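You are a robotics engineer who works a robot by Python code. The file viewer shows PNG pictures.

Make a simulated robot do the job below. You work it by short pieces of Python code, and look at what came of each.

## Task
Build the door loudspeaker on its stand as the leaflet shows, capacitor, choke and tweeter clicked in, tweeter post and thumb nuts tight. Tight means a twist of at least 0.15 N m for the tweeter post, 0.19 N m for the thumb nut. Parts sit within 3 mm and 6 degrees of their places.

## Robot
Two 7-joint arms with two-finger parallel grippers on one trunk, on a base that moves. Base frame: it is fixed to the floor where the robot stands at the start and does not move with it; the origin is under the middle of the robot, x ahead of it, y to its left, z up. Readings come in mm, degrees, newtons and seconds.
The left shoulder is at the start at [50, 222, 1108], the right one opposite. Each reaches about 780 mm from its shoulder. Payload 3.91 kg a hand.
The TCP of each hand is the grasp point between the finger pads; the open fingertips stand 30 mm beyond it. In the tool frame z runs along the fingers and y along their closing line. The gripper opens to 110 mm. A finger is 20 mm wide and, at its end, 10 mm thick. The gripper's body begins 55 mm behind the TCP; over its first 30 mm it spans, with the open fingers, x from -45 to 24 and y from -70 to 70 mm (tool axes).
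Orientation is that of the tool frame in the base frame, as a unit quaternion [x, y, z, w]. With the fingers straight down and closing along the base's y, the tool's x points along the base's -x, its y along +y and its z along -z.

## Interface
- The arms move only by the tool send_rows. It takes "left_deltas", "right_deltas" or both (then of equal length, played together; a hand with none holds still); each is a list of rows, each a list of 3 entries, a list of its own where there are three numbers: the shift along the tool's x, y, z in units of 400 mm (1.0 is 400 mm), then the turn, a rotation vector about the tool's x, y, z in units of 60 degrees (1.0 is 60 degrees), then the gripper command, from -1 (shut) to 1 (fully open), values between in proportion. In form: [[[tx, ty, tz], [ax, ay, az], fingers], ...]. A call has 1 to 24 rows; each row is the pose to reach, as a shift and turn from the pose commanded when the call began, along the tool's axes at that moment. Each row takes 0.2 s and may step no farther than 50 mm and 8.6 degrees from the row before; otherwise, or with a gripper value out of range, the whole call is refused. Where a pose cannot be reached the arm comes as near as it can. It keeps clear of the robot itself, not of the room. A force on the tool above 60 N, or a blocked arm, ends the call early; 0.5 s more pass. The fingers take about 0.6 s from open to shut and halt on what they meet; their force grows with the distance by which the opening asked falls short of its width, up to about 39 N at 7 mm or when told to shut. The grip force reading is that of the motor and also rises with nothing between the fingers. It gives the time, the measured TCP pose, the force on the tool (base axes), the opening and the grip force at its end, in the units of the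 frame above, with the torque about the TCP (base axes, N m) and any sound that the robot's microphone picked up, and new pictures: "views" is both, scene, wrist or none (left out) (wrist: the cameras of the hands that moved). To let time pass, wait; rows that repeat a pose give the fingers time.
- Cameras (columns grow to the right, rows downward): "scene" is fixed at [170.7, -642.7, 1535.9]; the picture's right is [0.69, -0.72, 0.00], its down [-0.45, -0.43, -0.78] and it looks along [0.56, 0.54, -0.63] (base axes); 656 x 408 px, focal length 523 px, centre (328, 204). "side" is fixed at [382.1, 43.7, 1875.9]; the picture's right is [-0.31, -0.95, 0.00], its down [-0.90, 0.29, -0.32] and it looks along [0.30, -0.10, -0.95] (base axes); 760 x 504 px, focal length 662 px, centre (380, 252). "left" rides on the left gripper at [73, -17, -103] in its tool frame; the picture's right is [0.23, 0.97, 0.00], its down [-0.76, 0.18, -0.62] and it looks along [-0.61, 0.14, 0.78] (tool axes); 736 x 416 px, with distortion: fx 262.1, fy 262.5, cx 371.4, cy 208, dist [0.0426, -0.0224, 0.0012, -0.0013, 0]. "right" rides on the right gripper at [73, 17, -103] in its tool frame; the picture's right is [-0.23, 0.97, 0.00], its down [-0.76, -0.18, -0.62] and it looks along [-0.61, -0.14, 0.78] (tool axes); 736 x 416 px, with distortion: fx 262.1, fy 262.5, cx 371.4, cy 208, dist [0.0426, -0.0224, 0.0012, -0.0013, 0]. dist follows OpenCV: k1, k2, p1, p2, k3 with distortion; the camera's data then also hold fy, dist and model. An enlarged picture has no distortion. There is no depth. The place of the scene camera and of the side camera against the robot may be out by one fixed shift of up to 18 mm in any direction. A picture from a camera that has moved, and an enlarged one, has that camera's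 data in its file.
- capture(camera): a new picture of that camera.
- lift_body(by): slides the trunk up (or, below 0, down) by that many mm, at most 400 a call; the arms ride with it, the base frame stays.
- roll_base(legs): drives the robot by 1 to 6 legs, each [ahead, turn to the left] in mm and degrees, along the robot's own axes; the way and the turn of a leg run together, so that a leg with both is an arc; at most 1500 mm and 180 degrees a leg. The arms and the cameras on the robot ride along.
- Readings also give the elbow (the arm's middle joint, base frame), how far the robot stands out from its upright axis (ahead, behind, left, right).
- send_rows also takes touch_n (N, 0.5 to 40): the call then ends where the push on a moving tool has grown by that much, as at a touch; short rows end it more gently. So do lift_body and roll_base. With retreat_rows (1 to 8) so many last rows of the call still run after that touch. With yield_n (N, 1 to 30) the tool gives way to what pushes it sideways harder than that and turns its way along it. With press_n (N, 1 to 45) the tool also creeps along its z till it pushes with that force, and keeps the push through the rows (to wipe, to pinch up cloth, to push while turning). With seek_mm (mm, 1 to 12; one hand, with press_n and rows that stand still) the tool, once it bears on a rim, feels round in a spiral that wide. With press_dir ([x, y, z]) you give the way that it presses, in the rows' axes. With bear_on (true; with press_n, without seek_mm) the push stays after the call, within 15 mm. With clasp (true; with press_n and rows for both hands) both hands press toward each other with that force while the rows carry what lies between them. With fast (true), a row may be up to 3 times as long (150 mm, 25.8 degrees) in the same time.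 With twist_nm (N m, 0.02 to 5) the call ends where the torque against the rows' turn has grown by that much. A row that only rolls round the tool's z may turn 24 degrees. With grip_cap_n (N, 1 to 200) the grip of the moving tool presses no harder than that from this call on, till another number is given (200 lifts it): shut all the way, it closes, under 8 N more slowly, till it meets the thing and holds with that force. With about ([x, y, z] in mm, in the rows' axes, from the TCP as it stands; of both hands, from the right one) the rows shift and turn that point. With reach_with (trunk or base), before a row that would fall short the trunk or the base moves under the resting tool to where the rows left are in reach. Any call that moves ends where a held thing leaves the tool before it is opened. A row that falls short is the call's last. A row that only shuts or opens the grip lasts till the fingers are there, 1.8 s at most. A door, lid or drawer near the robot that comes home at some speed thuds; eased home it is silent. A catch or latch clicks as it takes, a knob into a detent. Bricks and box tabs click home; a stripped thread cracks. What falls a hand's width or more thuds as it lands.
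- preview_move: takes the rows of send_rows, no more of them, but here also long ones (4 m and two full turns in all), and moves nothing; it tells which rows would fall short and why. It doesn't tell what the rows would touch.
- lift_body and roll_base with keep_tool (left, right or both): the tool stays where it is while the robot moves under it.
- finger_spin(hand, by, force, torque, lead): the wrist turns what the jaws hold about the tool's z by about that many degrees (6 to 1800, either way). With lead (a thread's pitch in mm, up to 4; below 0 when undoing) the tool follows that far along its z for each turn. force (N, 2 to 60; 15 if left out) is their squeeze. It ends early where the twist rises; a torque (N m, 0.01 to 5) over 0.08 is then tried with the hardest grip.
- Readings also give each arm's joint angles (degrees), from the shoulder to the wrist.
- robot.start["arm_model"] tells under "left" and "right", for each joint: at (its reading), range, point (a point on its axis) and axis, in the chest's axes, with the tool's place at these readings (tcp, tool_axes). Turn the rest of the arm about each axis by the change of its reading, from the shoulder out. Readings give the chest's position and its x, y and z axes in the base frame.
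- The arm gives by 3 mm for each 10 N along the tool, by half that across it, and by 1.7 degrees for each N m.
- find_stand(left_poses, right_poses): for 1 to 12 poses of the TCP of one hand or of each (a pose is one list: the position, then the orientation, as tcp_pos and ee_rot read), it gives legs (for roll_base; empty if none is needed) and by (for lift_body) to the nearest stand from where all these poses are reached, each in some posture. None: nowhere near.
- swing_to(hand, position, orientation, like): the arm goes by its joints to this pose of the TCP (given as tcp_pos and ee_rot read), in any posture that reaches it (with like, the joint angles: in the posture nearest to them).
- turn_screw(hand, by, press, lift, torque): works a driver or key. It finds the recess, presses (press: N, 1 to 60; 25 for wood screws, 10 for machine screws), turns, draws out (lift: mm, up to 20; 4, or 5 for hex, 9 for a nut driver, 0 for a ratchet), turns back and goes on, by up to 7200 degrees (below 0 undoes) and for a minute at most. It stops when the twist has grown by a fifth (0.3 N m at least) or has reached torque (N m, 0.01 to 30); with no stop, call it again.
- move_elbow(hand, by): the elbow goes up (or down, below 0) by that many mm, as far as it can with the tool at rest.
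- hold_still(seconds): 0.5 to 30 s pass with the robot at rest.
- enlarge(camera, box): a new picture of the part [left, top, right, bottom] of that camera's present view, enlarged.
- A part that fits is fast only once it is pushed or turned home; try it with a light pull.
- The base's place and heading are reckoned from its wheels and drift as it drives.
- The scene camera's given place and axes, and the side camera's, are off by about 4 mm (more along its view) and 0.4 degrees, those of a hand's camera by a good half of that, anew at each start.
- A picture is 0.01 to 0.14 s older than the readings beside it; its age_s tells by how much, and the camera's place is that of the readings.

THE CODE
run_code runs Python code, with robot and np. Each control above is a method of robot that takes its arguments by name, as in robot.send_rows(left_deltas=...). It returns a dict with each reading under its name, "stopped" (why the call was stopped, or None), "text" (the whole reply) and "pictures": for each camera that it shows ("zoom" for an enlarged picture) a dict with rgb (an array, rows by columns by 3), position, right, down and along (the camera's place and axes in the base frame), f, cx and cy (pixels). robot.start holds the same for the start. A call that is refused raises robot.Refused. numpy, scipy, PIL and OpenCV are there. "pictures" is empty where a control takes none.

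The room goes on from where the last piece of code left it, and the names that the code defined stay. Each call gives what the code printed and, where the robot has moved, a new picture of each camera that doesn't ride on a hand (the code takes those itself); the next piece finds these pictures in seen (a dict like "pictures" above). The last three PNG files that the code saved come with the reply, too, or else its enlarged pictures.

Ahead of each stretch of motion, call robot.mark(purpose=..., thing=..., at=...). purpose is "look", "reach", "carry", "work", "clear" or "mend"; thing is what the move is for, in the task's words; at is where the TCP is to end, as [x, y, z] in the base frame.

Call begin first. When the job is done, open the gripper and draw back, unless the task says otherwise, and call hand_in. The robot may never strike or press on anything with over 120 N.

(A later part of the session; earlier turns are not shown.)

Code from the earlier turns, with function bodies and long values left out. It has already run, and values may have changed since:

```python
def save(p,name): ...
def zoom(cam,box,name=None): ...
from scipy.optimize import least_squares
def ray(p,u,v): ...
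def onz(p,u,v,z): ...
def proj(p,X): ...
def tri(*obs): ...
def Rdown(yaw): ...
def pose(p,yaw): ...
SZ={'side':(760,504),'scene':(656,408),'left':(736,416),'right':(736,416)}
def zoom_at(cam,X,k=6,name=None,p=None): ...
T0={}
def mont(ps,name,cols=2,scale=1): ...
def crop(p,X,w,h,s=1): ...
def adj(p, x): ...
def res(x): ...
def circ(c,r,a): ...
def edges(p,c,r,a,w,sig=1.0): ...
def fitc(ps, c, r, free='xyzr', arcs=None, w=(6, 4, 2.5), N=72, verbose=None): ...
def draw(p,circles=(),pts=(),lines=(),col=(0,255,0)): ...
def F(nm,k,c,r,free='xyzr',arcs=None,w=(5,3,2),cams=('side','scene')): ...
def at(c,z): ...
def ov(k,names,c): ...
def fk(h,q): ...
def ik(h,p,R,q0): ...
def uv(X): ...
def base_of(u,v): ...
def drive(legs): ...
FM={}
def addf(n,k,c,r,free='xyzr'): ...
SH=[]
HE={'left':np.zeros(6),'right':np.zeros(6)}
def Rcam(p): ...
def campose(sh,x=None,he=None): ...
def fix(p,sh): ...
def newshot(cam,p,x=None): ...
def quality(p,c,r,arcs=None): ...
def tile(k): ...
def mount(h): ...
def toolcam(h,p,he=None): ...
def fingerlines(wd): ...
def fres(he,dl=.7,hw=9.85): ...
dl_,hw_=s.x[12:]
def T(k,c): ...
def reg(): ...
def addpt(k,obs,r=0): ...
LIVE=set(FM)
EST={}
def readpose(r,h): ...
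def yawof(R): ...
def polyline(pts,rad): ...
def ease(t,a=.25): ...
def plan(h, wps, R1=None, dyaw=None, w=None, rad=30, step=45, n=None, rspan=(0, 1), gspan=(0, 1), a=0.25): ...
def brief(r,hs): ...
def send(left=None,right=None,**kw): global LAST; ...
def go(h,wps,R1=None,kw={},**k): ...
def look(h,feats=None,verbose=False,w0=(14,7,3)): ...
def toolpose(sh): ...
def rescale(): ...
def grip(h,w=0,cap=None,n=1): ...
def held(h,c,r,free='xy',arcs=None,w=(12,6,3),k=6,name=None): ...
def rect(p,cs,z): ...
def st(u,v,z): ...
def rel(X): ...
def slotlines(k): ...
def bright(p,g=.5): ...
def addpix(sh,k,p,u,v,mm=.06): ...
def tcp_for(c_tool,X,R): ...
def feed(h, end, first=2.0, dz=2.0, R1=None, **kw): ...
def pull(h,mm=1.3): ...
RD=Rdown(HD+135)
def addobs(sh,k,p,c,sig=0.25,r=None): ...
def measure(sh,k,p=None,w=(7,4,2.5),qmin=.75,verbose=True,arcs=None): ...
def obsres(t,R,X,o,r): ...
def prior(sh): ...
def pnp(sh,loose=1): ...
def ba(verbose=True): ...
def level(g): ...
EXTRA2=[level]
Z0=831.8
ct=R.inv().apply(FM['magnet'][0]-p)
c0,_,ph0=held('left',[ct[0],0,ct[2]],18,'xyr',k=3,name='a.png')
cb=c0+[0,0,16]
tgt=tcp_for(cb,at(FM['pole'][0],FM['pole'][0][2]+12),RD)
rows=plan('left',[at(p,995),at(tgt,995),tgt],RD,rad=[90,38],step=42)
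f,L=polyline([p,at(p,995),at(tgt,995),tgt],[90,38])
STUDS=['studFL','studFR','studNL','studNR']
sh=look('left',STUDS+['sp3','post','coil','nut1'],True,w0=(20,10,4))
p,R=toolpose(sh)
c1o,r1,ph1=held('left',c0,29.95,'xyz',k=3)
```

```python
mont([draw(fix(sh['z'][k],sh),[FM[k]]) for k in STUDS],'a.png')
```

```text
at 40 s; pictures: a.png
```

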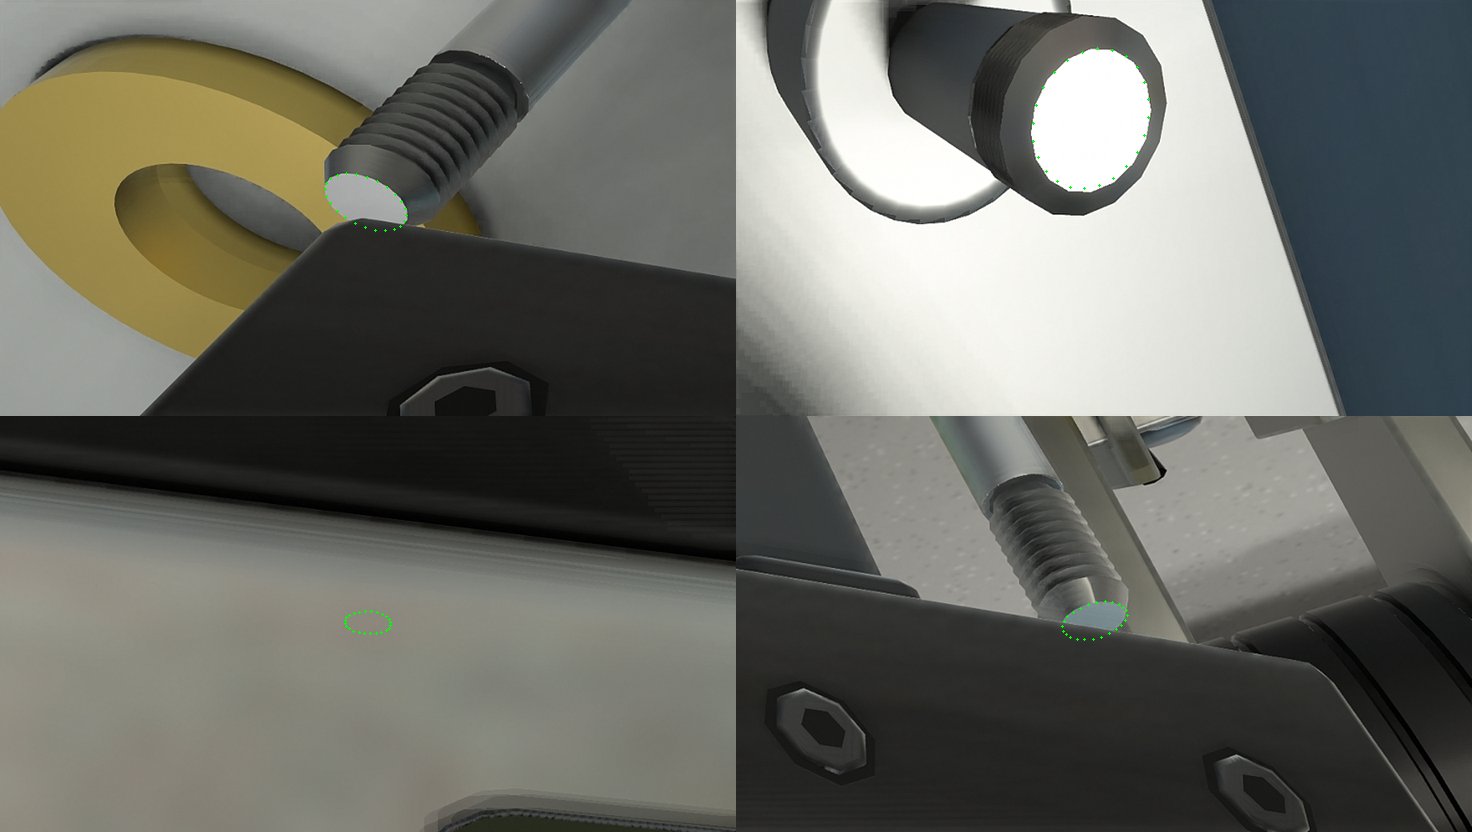

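```python
def quality(p,c,r,arcs=None):
    a=np.linspace(0,2*np.pi,60,endpoint=False);uv=proj(p,circ(c,r,a));tol=.7+min(.016*np.ptp(uv,axis=0).max()/2,1.)
    e,n,ok,gm=edges(p,c,r,a,3.5);d=np.abs(((uv-e)*n).sum(1));return np.mean(ok&(d<tol))
measure(sh,'studFR',w=(6,4,3));print(pnp(sh));p,R=EST['left']=toolpose(sh)
cb=np.array([.9,-.1,34.0]);print(p+R.apply(cb)-FM['pole'][0])
seat=tcp_for(cb,at(FM['pole'][0],Z0+6),RD)
robot.mark(purpose='carry',thing='magnet',at=seat.tolist())
feed('left',seat-[0,0,2],first=4,dz=4,R1=RD,touch_n=4)
sh=look('left',['studFR','sp3','post'],w0=(20,10,4));p,R=toolpose(sh);print(p+R.apply(cb)-at(FM['pole'][0],Z0+6))
c1,r1,ph1=held('left',c1o,29.95,'xyz',k=3,name='b.png');save(sh['full'],'a.png')
```

```text
studFR q 1.00 dd -0.019 
{'studFL': 1.6, 'sp3': 0.5, 'post': 0.3, 'studFR': 2.9}
[-1.05 -0.46 11.71]
t 42.4 stopped: stopped in row 10 (left hand): the force on the tool changed by as much as was asked; the commanded pose now lies on the row's line, as far along as the tool got
  left [663.3, -81.1, 871.4] yaw 118.8 z-axis [ 0.14 -0.22] F [0.0, 0.5, -0.8] T [0.03, 0.04, -0.03] w 59.5 21.8 q [ 106.   13. -118.   99.  -77.   64.   34.]
  > left joints allow a turn about the tool's z of: [200.0, -160.0]
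  > stopped in row 10 (left hand): the force on the tool changed by as much as was asked; the commanded pose now lies on the row's line, as far along as the tool got
pnp {'studFR': 0.2, 'sp3': 0.6} [ 0.3   0.    0.2  -0.02  0.09 -0.04] missed ['post']
[ 0.01  0.28 -0.12]
held [ 0.68 -0.12 18.44] dia 59.90 n 68 med 0.21
at 42 s; pictures: scene, side, b.png, a.png
```

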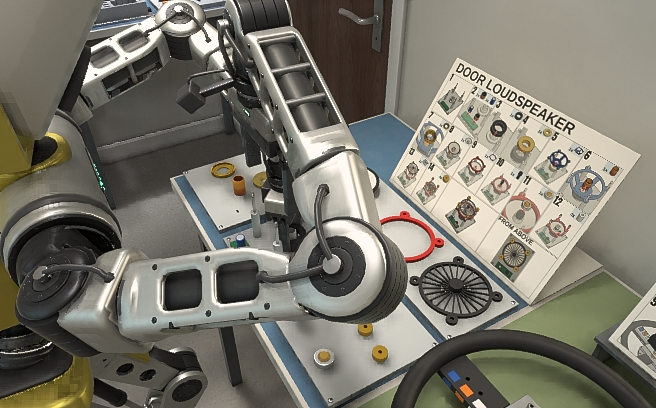

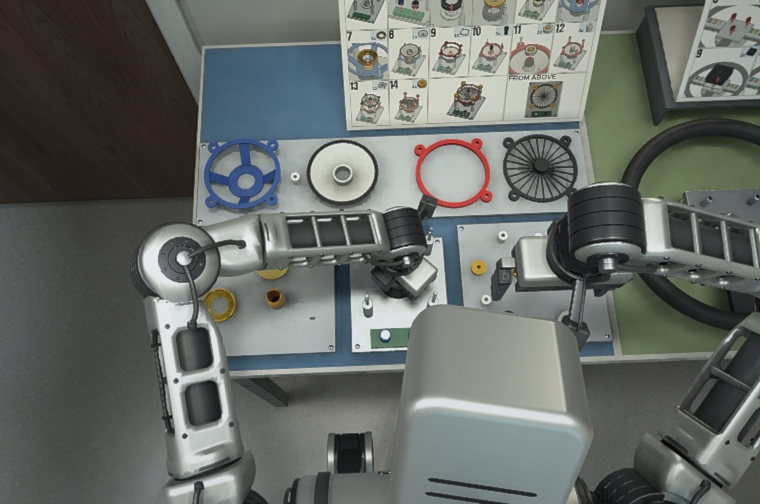

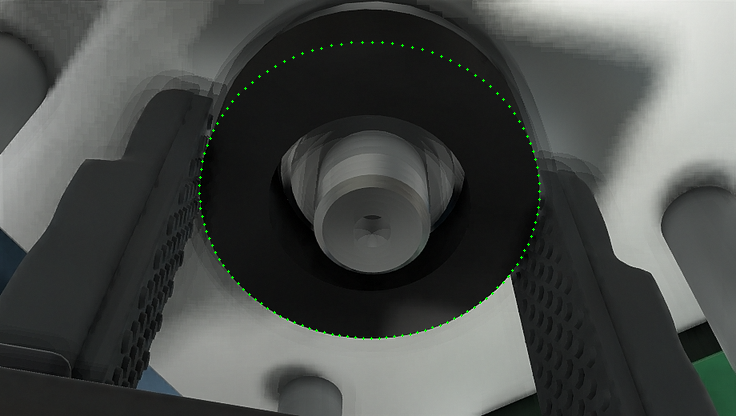

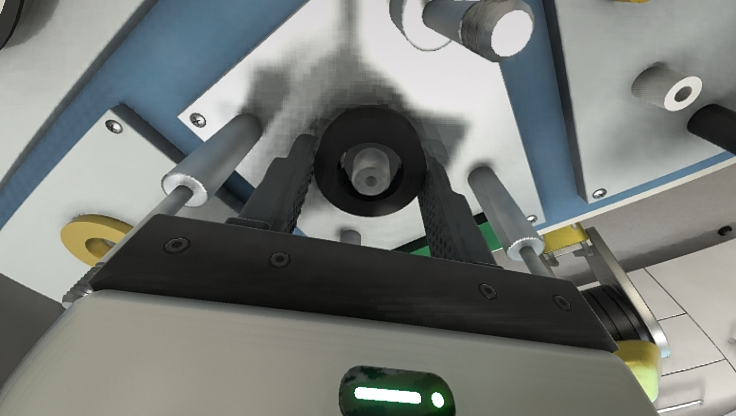

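```python
EST['left']=p,R=toolpose(sh)
robot.mark(purpose='clear',thing='magnet',at=at(p,985).tolist())
grip('left',68)
tgt=at(FM['plate'][0],895)
robot.mark(purpose='reach',thing='top plate',at=tgt.tolist())
go('left',[at(p,995),at(tgt,995),tgt],RD,rad=[35,70],step=45)
sh=look('left',['plate','coil','spider','pole','studNL','studFL'],True,w0=(14,7,3));p,R=toolpose(sh);print(p-tgt)
save(sh['full'],'a.png')
```

```text
t 43.0 stopped: None
  left [663.3, -81.1, 871.4] yaw 118.8 z-axis [ 0.14 -0.22] F [-0.5, 0.4, -0.2] T [0.02, -0.01, 0.0] w 67.7 0.0 q [ 106.   13. -118.   99.  -77.   64.   34.]
  > left joints allow a turn about the tool's z of: [200.0, -160.0]
t 45.9 stopped: None
  left [757.1, 103.9, 895.2] yaw 119.2 z-axis [-0.1   0.06] F [-0.2, 0.6, 0.6] T [0.02, -0.02, -0.01] w 67.7 0.0 q [ 109.   46. -120.  103.  -80.   72.    7.]
  > left joints allow a turn about the tool's z of: [180.0, -170.0]
   plate q 1.00 dd 0.000 
   coil q 0.68 dd 0.001 rejected
   spider q 0.30 dd -0.005 rejected
pnp {'plate': 0.1} [-1.36 -0.19  0.36 -0.    0.06  0.02] missed ['coil', 'spider', 'pole', 'studNL', 'studFL']
[-0.86  0.45  1.06]
at 46 s; pictures: scene, side, a.png
```

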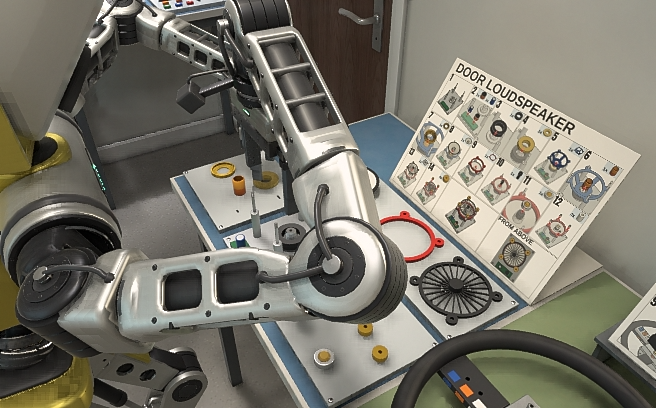

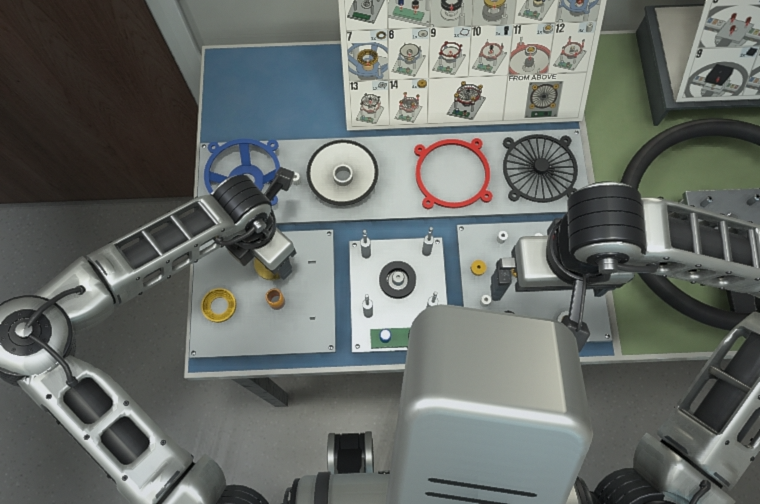

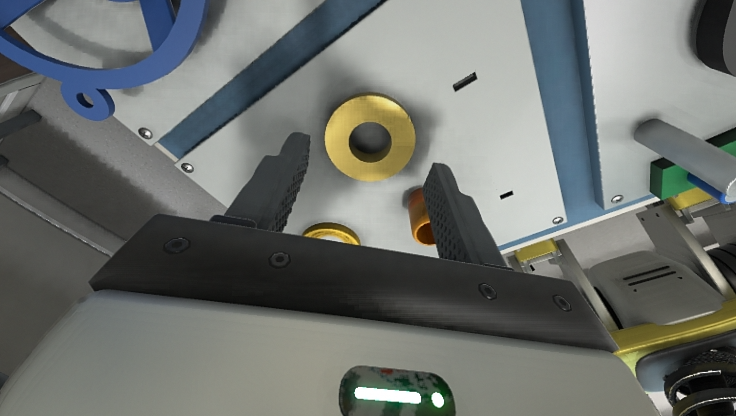

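```python
def fixedview(cam,X,k=6):
    s_=SH[0 if cam=='side' else 1];return fix(zoom_at(cam,X,k,p=fix(s_['full'],s_)),s_)
pv=fixedview('side',FM['pole'][0]);c,_=fitc(pv,at(FM['pole'][0],Z0+22),29.95,'xy',verbose='magnet');print('magnet off',c-FM['pole'][0])
measure(sh,'bNL');print(pnp(sh));EST['left']=toolpose(sh)
tgt=at(FM['plate'][0],Z0+2+30)
robot.mark(purpose='reach',thing='top plate',at=tgt.tolist())
go('left',[tgt],RD,step=14)
sh=look('left',['plate','bNL'],w0=(14,7,3));p,R=EST['left']=toolpose(sh);ct=R.inv().apply(FM['plate'][0]-p);print('plate in tool',ct)
assert abs(ct[0])<2.5 and abs(ct[1])<2.5 and ct[2]<26
grip('left',0,cap=25)
c0,_,ph0=held('left',[ct[0],0,ct[2]],FM['plate'][1],'xyz',k=3,name='a.png')
LIVE.discard('plate')
```

```text
magnet [662.28 -82.63 853.8 ] dia 59.90 n 72 med 0.25
magnet off [-0.02  0.8  -8.06]
   bNL q 1.00 dd -0.023 
{'plate': 0.5, 'bNL': 2.6}
t 47.0 stopped: None
  left [758.4, 102.8, 863.3] yaw 119.2 z-axis [0. 0.] F [0.0, 1.1, -0.1] T [0.01, 0.0, -0.01] w 67.7 0.1 q [ 107.   45. -122.  102.  -82.   68.    7.]
  > left joints allow a turn about the tool's z of: [180.0, -170.0]
pnp {'plate': 0.1, 'bNL': 2.6} [ 0.69  1.07  0.13  0.02 -0.01 -0.01] missed []
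plate in tool [-0.3   0.31 24.38]
t 47.7 stopped: None
  left [758.2, 102.7, 863.2] yaw 119.2 z-axis [0. 0.] F [-0.3, 0.2, 0.2] T [-0.02, -0.01, 0.01] w 57.5 23.4 q [ 107.   45. -122.  102.  -82.   68.    7.]
  > left joints allow a turn about the tool's z of: [180.0, -170.0]
held [-0.32 -0.07 24.43] dia 27.92 n 72 med 0.22
at 48 s; pictures: scene, side, a.png
```

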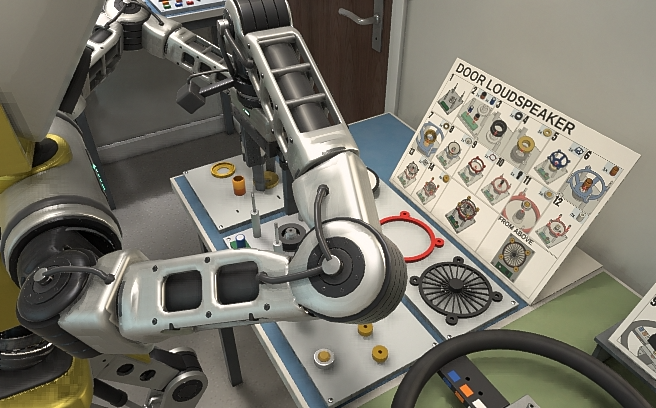

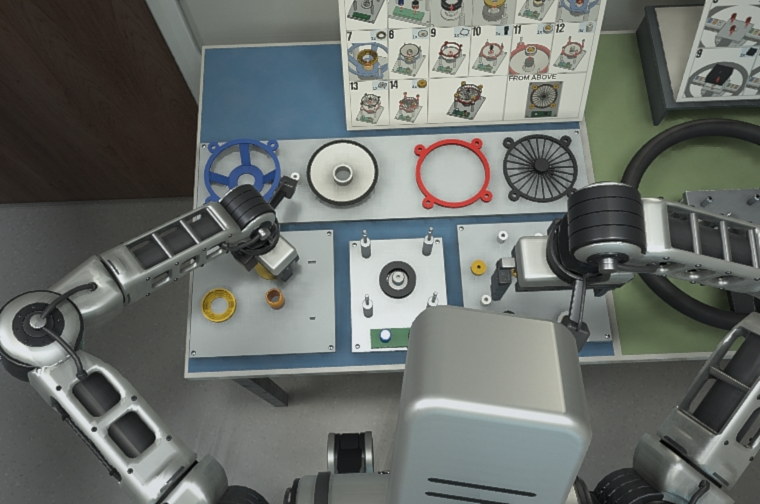

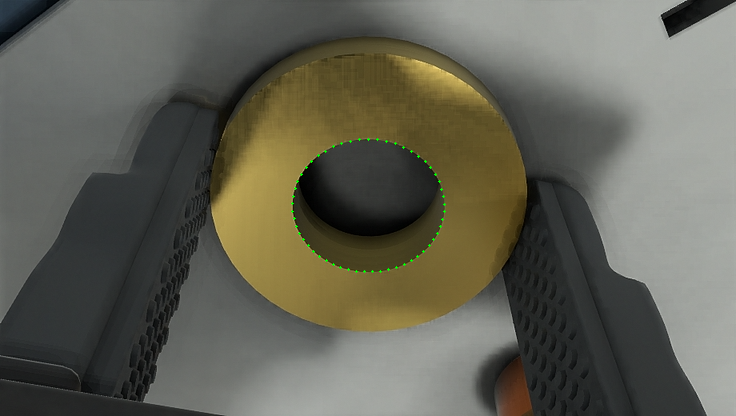

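```python
cb=c0+[0,0,8]
tgt=tcp_for(cb,at(FM['pole'][0],FM['pole'][0][2]+4),RD)
robot.mark(purpose='carry',thing='top plate',at=tgt.tolist())
go('left',[at(p,993),at(tgt,993),tgt],RD,rad=[75,36],step=42)
sh=look('left',['studFL','studFR','sp3','post'],w0=(20,10,4));p,R=toolpose(sh)
c1,r1,ph1=held('left',c0,FM['plate'][1],'xyz',k=3,name='b.png')
cb=c1+[0,0,8];print(p+R.apply(cb)-FM['pole'][0],np.sqrt(np.diag(sh['cov'])))
```

```text
t 50.7 stopped: None
  left [663.6, -83.7, 898.1] yaw 119.2 z-axis [0. 0.] F [0.3, -0.3, -1.1] T [0.01, -0.02, -0.05] w 57.5 22.7 q [ 108.   14. -115.   99.  -75.   68.   33.]
  > left joints allow a turn about the tool's z of: [200.0, -160.0]
pnp {'studFR': 1.1, 'sp3': 0.7} [ 0.68  0.21 -1.27 -0.07  0.11  0.01] missed ['studFL', 'post']
held [-0.17 -0.09 24.19] dia 27.92 n 72 med 0.20
[ 0.64 -0.17  2.93] [0.09 0.09 0.27 0.09 0.07 0.07]
at 51 s; pictures: scene, side, b.png
```

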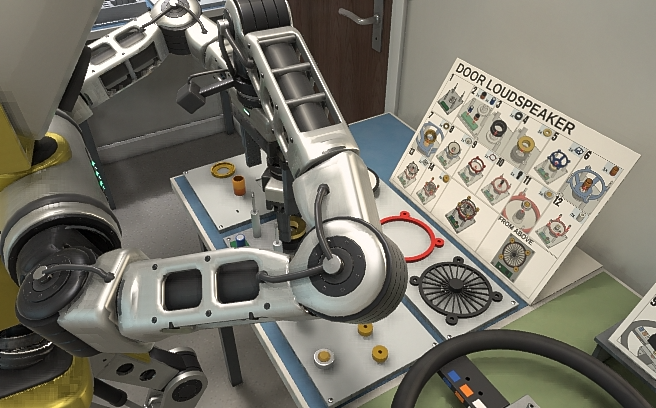

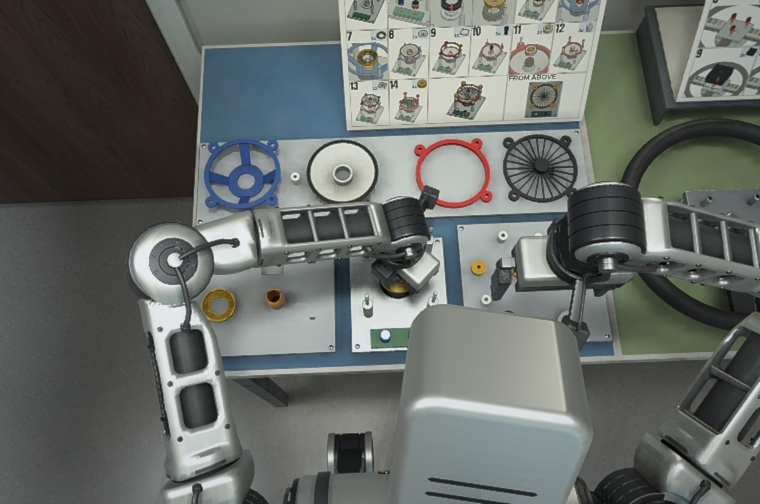

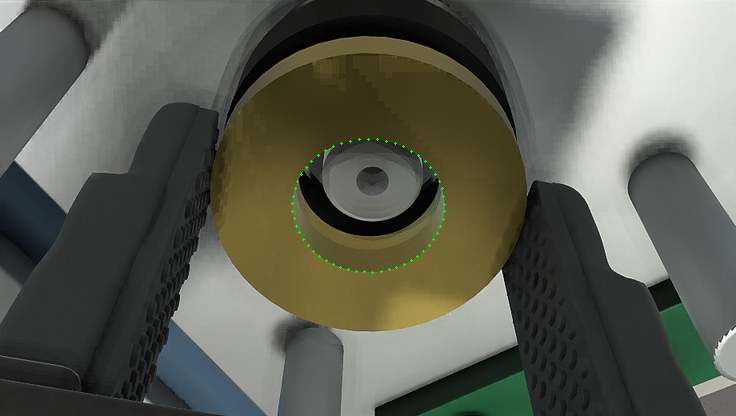

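```python
measure(sh,'pole');print(pnp(sh));p,R=EST['left']=toolpose(sh);print(p+R.apply(cb)-FM['pole'][0])
seat=tcp_for(cb,at(FM['pole'][0],Z0+22),RD)
robot.mark(purpose='carry',thing='top plate',at=seat.tolist())
feed('left',seat-[0,0,2],first=3,dz=3,R1=RD,touch_n=3)
sh=look('left',['pole','studFR','sp3'],w0=(20,10,4));p,R=toolpose(sh)
c1,r1,ph1=held('left',c1,FM['plate'][1],'xyz',k=5,name='b.png');cb=c1+[0,0,8]
print(p+R.apply(cb)-at(FM['pole'][0],Z0+22))
```

```text
pole q 1.00 dd 0.005 
{'studFR': 2.8, 'sp3': 0.3, 'pole': 0.7}
[0.86 0.04 3.64]
t 52.3 stopped: stopped in row 5 (left hand): the force on the tool changed by as much as was asked; the commanded pose now lies on the row's line, as far along as the tool got
  left [662.7, -83.4, 888.4] yaw 119.1 z-axis [0. 0.] F [0.2, -0.4, -1.8] T [-0.01, -0.01, 0.02] w 57.5 22.8 q [ 107.   14. -115.   99.  -76.   67.   34.]
  > left joints allow a turn about the tool's z of: [200.0, -160.0]
  > stopped in row 5 (left hand): the force on the tool changed by as much as was asked; the commanded pose now lies on the row's line, as far along as the tool got
pnp {'pole': 1.0, 'studFR': 2.7, 'sp3': 0.5} [ 0.15 -0.37  0.75 -0.    0.06  0.05] missed []
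held [-0.14 -0.08 24.08] dia 27.92 n 66 med 0.00
[-0.09 -0.4   3.38]
at 52 s; pictures: scene, side, b.png
```

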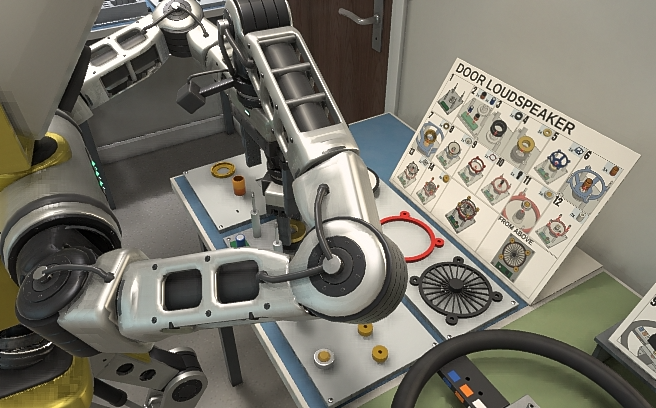

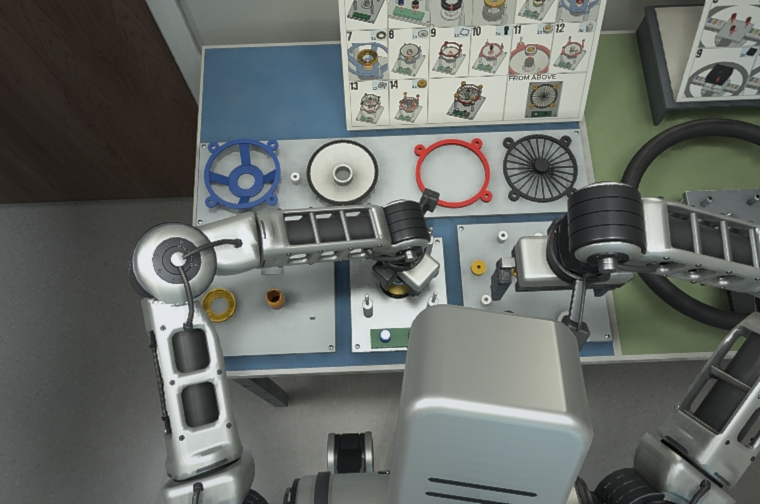

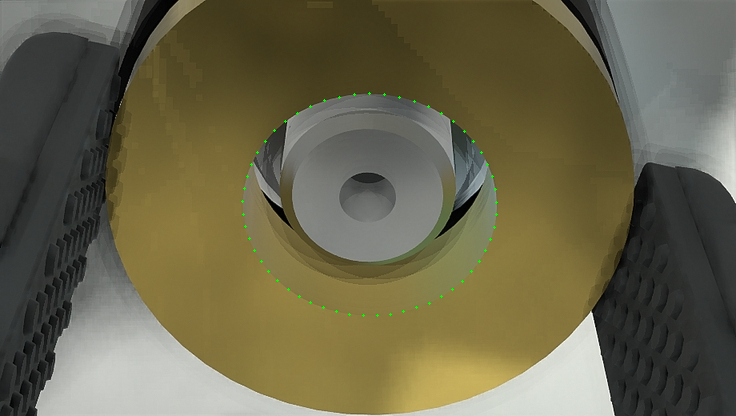

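```python
c_,r_=fitc(ph0,c0+[0,0,12],14,'z',[(130,230)],w=(12,6,3),verbose='bore bottom');print('bore depth',c_[2]-c0[2])
pv2=fixedview('scene',at(FM['pole'][0],Z0+22));pv3=fixedview('side',at(FM['pole'][0],Z0+22))
mc=at(FM['pole'][0],Z0+22)+[0,.8,0]
mont([draw(ph0,[(c_,14)]),draw(crop(pv,mc,330,300,1.6),[(mc,29.95),(mc,17.9),(FM['pole'][0],3.2)]),bright(crop(pv2,mc,300,200,2.4),.7),bright(crop(pv3,mc,330,300,1.6),.7)],'a.png')
print(fitc(pv,mc,17.9,'xy',verbose='inner')[0]-fitc(pv,FM['pole'][0],3.2,'xy',verbose='pole')[0])
```

```text
bore bottom [-0.32 -0.07 37.5 ] dia 28.00 n 20 med 0.25
bore depth 13.075205699821158
inner [662.33 -82.66 853.8 ] dia 35.80 n 66 med 0.25
pole [662.28 -83.41 861.86] dia 6.40 n 72 med 0.25
[ 0.05  0.75 -8.06]
at 52 s; pictures: a.png
```

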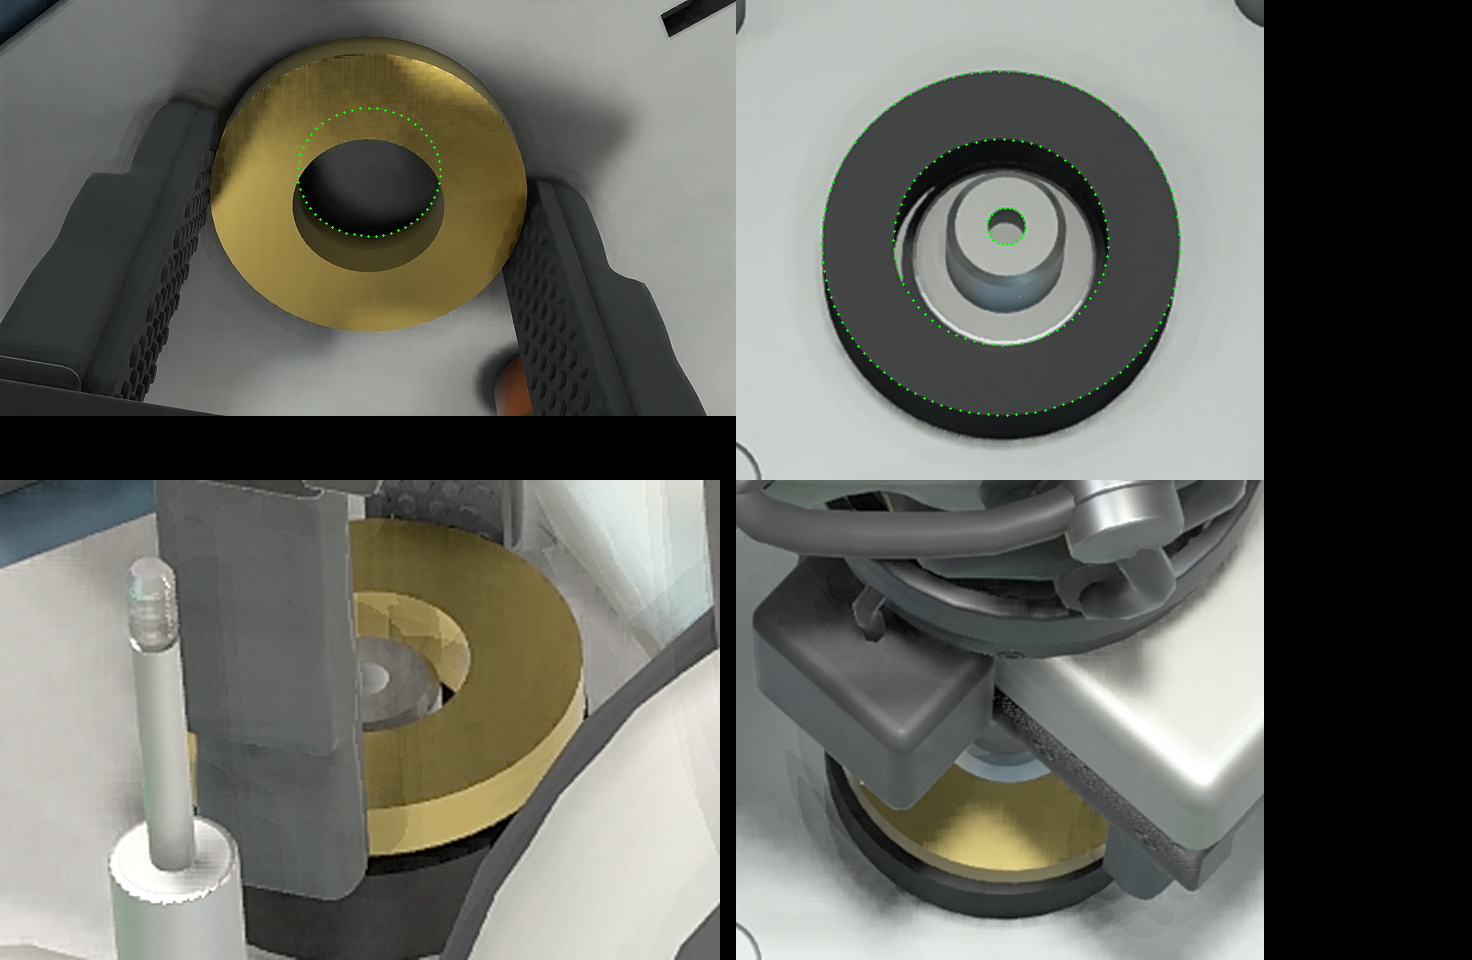

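```python
EST['left']=toolpose(sh)
seat=tcp_for(cb,at(FM['pole'][0],Z0+22)+[0,.4,0],RD)
feed('left',seat-[0,0,1.5],first=0.2,dz=1.5,R1=RD,touch_n=7)
sh=look('left',['pole','studFR','sp3'],w0=(20,10,4));p,R=toolpose(sh)
c1,r1,ph1=held('left',c1,FM['plate'][1],'xyz',k=5,name='b.png');cb=c1+[0,0,8]
print(p+R.apply(cb)-at(FM['pole'][0],Z0+22))
```

```text
t 53.5 stopped: None
  left [661.5, -83.1, 885.2] yaw 119.2 z-axis [0.06 0.1 ] F [-0.3, 0.4, 2.6] T [0.04, -0.01, -0.05] w 57.5 23.0 q [ 107.   14. -116.   99.  -76.   67.   34.]
  > left joints allow a turn about the tool's z of: [200.0, -160.0]
pnp {'pole': 0.2, 'sp3': 0.0} [-1.28 -0.91 -0.54 -0.02  0.03  0.01] missed ['studFR']
held [-0.13 -0.09 24.06] dia 27.92 n 65 med 0.23
[-0.55  0.4   0.16]
at 54 s; pictures: scene, side, b.png
```

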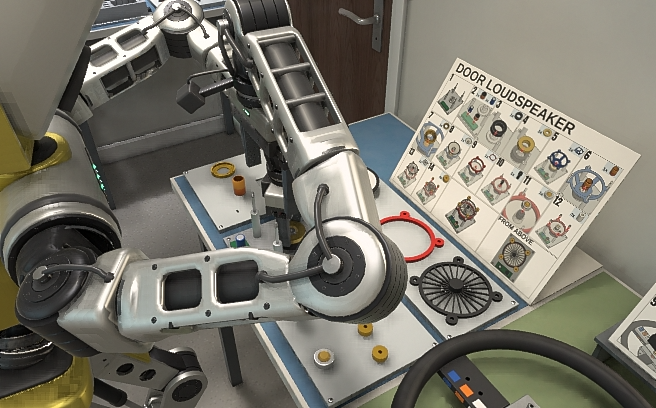

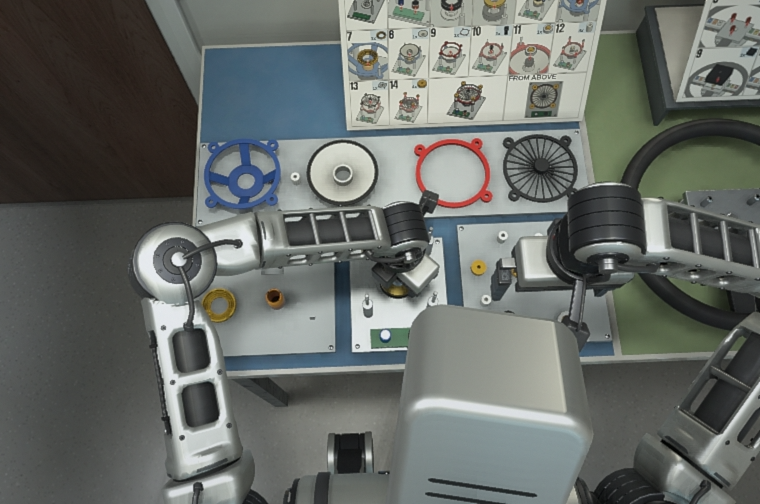

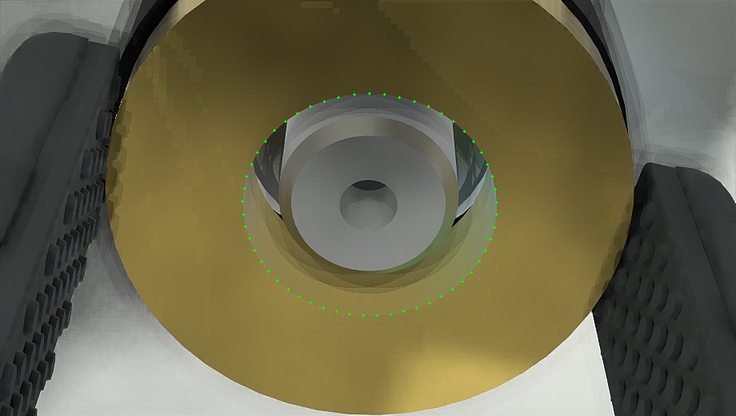

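```python
def T(k,c):return fix(T0[k][c],SH[0 if c=='side' else 1])
def frame4(k):
    X=np.array([FM[k+j][0] for j in('FL','FR','NL','NR')]);d=(X[0]-X[2])+(X[1]-X[3]);e=(X[0]-X[1])+(X[2]-X[3])
    return X.mean(0),(np.degrees(np.arctan2(d[1],d[0]))+np.degrees(np.arctan2(e[1],e[0]))-90)/2
bc,byaw=frame4('b');print(bc,byaw,frame4('stud'),frame4('r'),frame4('g'))
tb=[T('basket','side'),T('basket','scene')]
hi=fitc(tb,at(bc,Z0+4),14.5,'zr',w=(3,2),verbose='hub hole');ho=fitc(tb[:1],at(bc,Z0+4),30.5,'r',w=(5,3,2),verbose='hub outer')
mont([draw(crop(tb[0],hi[0],300,300,2),[hi,ho]),draw(crop(tb[1],hi[0],300,300,2),[hi,ho,(at(bc,Z0),ho[1])])],'a.png')
p,R=EST['left']=toolpose(sh)
robot.mark(purpose='clear',thing='top plate',at=at(p,985).tolist())
d=(R.inv().apply([.55,-.4,.7])/400).tolist()
send(left=[[d,[0,0,0],-1],[d,[0,0,0],-1],[d,[0,0,0],68/55-1]]);EST['left']=(p+[.55,-.4,0],R)
RB=Rdown(byaw+135);tgt=at(bc,915)
robot.mark(purpose='reach',thing='basket',at=tgt.tolist())
go('left',[at(p,993),at(tgt,993),tgt],RB,rad=[35,70],step=45)
sh=look('left',['bFL','bFR','bNL','bNR','sp4','spider','coil'],w0=(14,7,3));p,R=toolpose(sh);print(p-tgt)
save(sh['full'],'b.png')
pv=fixedview('side',FM['pole'][0]);c,_=fitc(pv,at(FM['pole'][0],Z0+30),13.96,'xy',verbose='plate');print('plate off',c-FM['pole'][0]);save(pv,'c.png')
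```

```text
[913.81 106.75 867.7 ] -15.89564972012607 (array([662.31, -83.44, 940.78]), np.float64(-15.885523815053439)) (array([ 816.01, -234.68,  839.98]), np.float64(-11.28459215981566)) (array([ 778.48, -381.4 ,  838.08]), np.float64(-16.249464114223564))
hub hole [913.81 106.75 835.52] dia 29.82 n 130 med 0.15
hub outer [913.81 106.75 835.8 ] dia 63.88 n 50 med 0.25
t 54.4 stopped: None
  left [662.7, -82.3, 885.7] yaw 119.2 z-axis [-0.04  0.16] F [-0.4, -0.5, 0.8] T [0.02, 0.01, -0.02] w 68.3 0.0 q [ 106.   14. -116.   99.  -76.   67.   34.]
  > left joints allow a turn about the tool's z of: [200.0, -160.0]
t 57.6 stopped: None
  left [913.7, 106.6, 912.8] yaw 119.2 z-axis [0.16 0.04] F [-0.2, 1.0, -0.6] T [-0.01, 0.02, -0.01] w 68.3 0.0 q [  98.   28. -112.   50.  -73.   81.  -26.]
  > left joints allow a turn about the tool's z of: [140.0, -200.0]
pnp {'bFL': 1.4, 'bNL': 1.3, 'bNR': 2.1, 'sp4': 0.9} [ 0.17  0.06 -1.26  0.04  0.03  0.07] missed ['bFR', 'spider', 'coil']
[-0.31 -0.46 -1.79]
plate [661.74 -83.   861.8 ] dia 27.92 n 72 med 0.23
plate off [-0.55  0.43 -0.06]
at 58 s; pictures: scene, side, a.png, b.png, c.png
```

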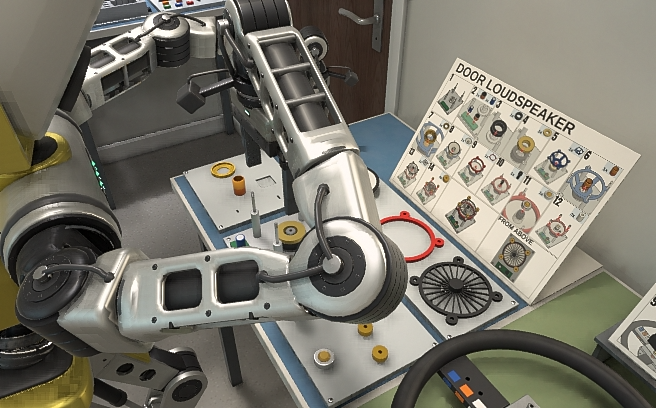

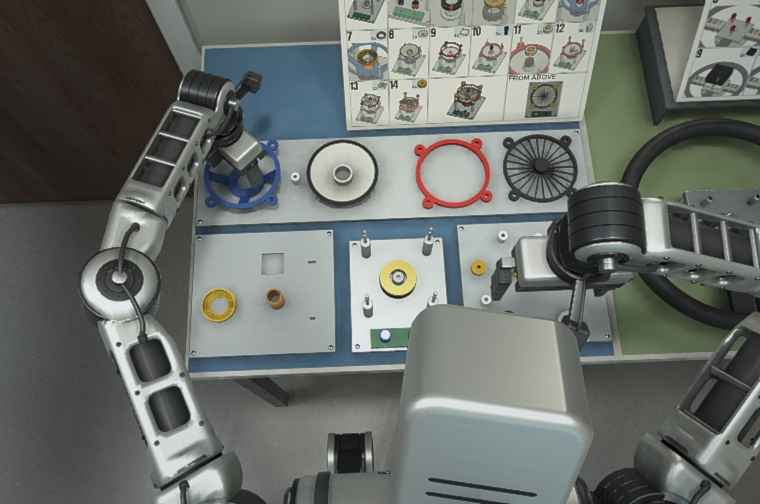

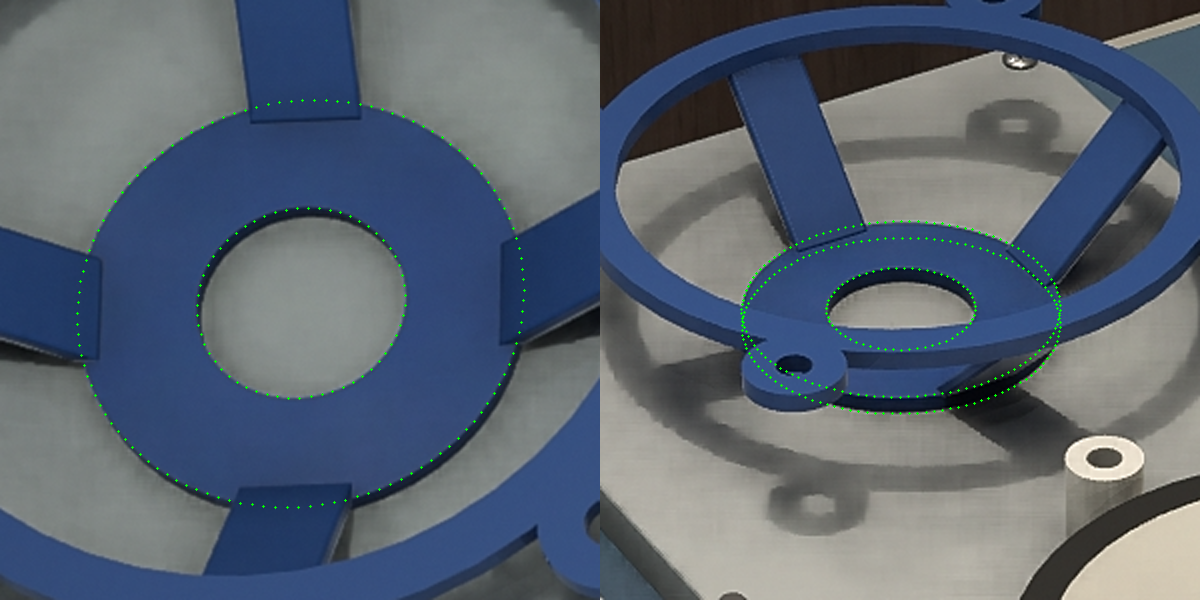

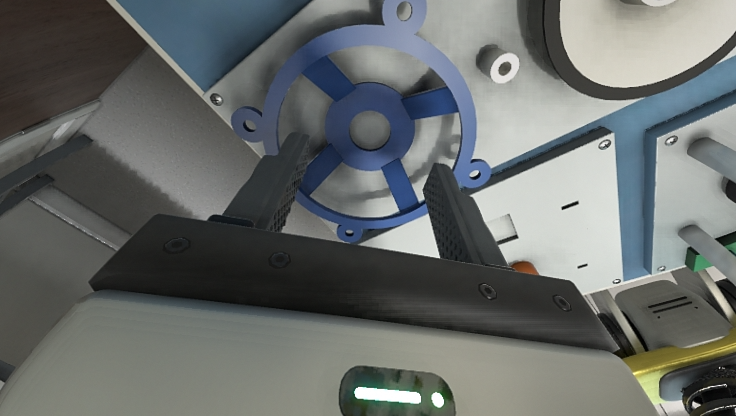

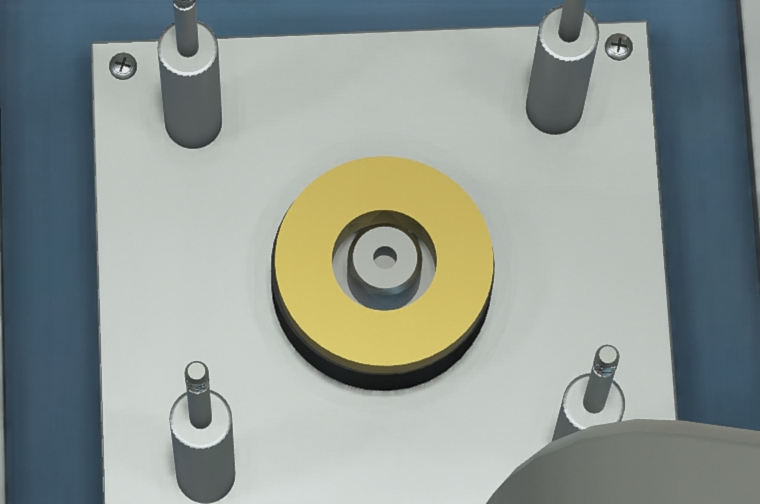

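```python
FM['hub']=[hi[0].copy(),14.95]
for j in(0,1):measure(SH[j],'hub',T0['basket'][SH[j]['cam']],w=(3,2),qmin=.6)
measure(sh,'hub');ba();print(FM['hub'],frame4('b'))
bc,byaw=frame4('b');EST['left']=toolpose(sh)
tgt=at(bc,Z0+1.0+30)
robot.mark(purpose='reach',thing='basket',at=tgt.tolist())
go('left',[tgt],RB,w=71,gspan=(0,.3),step=16)
sh=look('left',['hub','bFL','bNR','sp4'],w0=(14,7,3));p,R=EST['left']=toolpose(sh);ct=R.inv().apply(FM['hub'][0]-p);print('hub in tool',ct,p[2]-30-Z0)
save(sh['full'],'b.png')
```

```text
hub q 0.93 dd 0.040 
   hub q 0.63 dd -0.002 
   hub q 0.97 dd 0.001 
HE {'left': array([ 1.13,  0.59,  1.13,  0.07, -0.14, -0.11]), 'right': array([-0.3 , -0.47, -0.97,  0.12,  0.03,  0.12])}
26 left [ 0.74  0.21 -0.47  0.03 -0.01  0.03] n 3 med 0.1 {}
27 left [ 0.11 -0.33  0.95 -0.02 -0.    0.03] n 3 med 0.2 {}
28 left [-1.24 -0.9  -0.56 -0.03  0.03  0.  ] n 2 med 0.1 {}
29 left [ 0.13 -0.03 -1.24  0.01 -0.01  0.03] n 5 med 0.3 {}
[array([913.82, 106.66, 835.11]), 14.939984538342074] (array([913.95, 106.63, 867.64]), np.float64(-15.915550521507594))
t 59.1 stopped: None
  left [914.2, 106.0, 863.4] yaw 119.2 z-axis [0. 0.] F [0.8, -1.0, 1.1] T [0.04, -0.01, 0.01] w 70.5 0.0 q [  93.   27. -112.   48.  -74.   76.  -26.]
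  > left joints allow a turn about the tool's z of: [140.0, -200.0]
pnp {'hub': 2.2, 'bFL': 1.0, 'bNR': 0.8, 'sp4': 0.4} [-0.28 -0.12  0.05 -0.05  0.01 -0.04] missed []
hub in tool [-0.01  0.15 28.73] 2.036482444621697
at 59 s; pictures: scene, side, b.png
```

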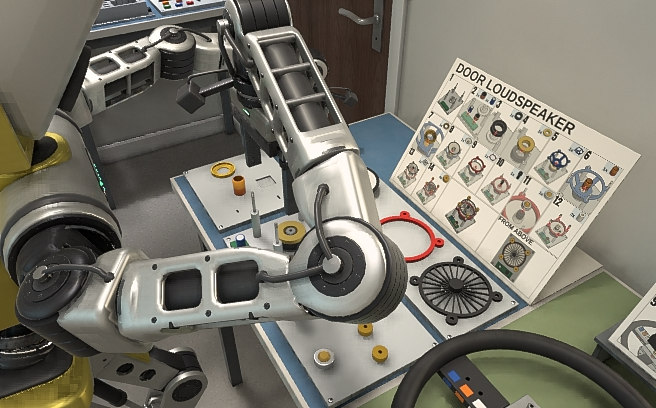

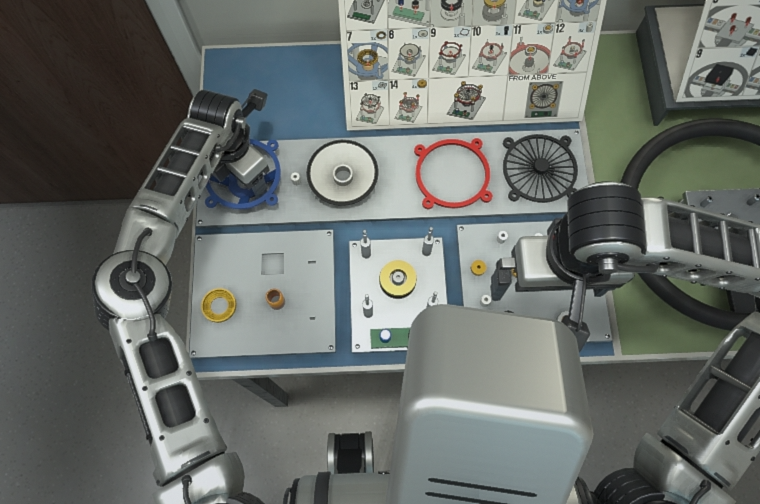

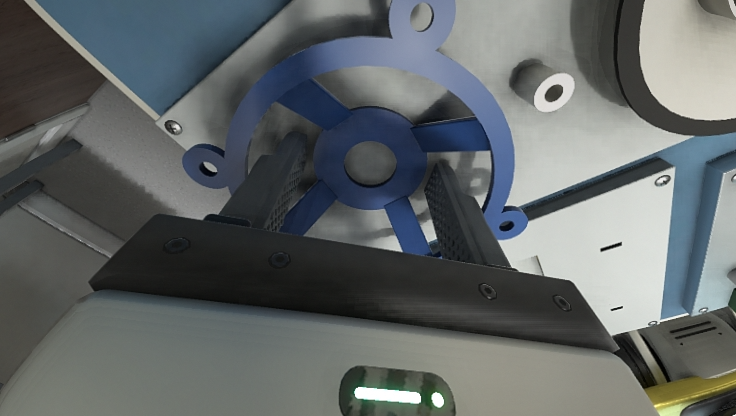

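```python
feed('left',p-[0,0,3],first=1,dz=1,touch_n=2.5)
sh=look('left',['hub','bFL','bNR','sp4'],w0=(14,7,3));p,R=EST['left']=toolpose(sh);ct=R.inv().apply(FM['hub'][0]-p);print('hub in tool',ct,p[2]-30-Z0)
if ct[2]<27.6:
    grip('left',0,cap=30)
    sh2=look('left',['sp4'],w0=(14,7,3))
    c0,_,ph0=held('left',ct,FM['hub'][1],'xyz',k=2.5,name='a.png')
```

```text
t 60.5 stopped: stopped in row 3 (left hand): the force on the tool changed by as much as was asked; the commanded pose now lies on the row's line, as far along as the tool got
  left [914.0, 107.8, 862.3] yaw 119.2 z-axis [0. 0.] F [0.1, 0.7, 1.6] T [-0.03, 0.0, 0.0] w 70.5 0.5 q [  93.   27. -112.   48.  -74.   76.  -26.]
  > left joints allow a turn about the tool's z of: [140.0, -200.0]
  > stopped in row 3 (left hand): the force on the tool changed by as much as was asked; the commanded pose now lies on the row's line, as far along as the tool got
pnp {'hub': 2.3, 'bFL': 1.1, 'bNR': 0.9, 'sp4': 0.3} [ 0.05  0.25  0.19 -0.04 -0.05 -0.02] missed []
hub in tool [ 0.02  0.09 27.39] 0.6928220917254748
t 61.1 stopped: None
  left [914.0, 107.8, 862.3] yaw 119.2 z-axis [0. 0.] F [-0.5, -0.7, -0.8] T [-0.02, 0.0, -0.04] w 61.4 19.9 q [  93.   27. -112.   48.  -74.   76.  -26.]
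  > left joints allow a turn about the tool's z of: [140.0, -200.0]
pnp {'sp4': 0.0} [ 0.06  0.11  0.05  0.   -0.   -0.  ] missed []
held [ 0.07 -0.07 27.23] dia 29.88 n 72 med 0.24
at 61 s; pictures: scene, side, a.png
```

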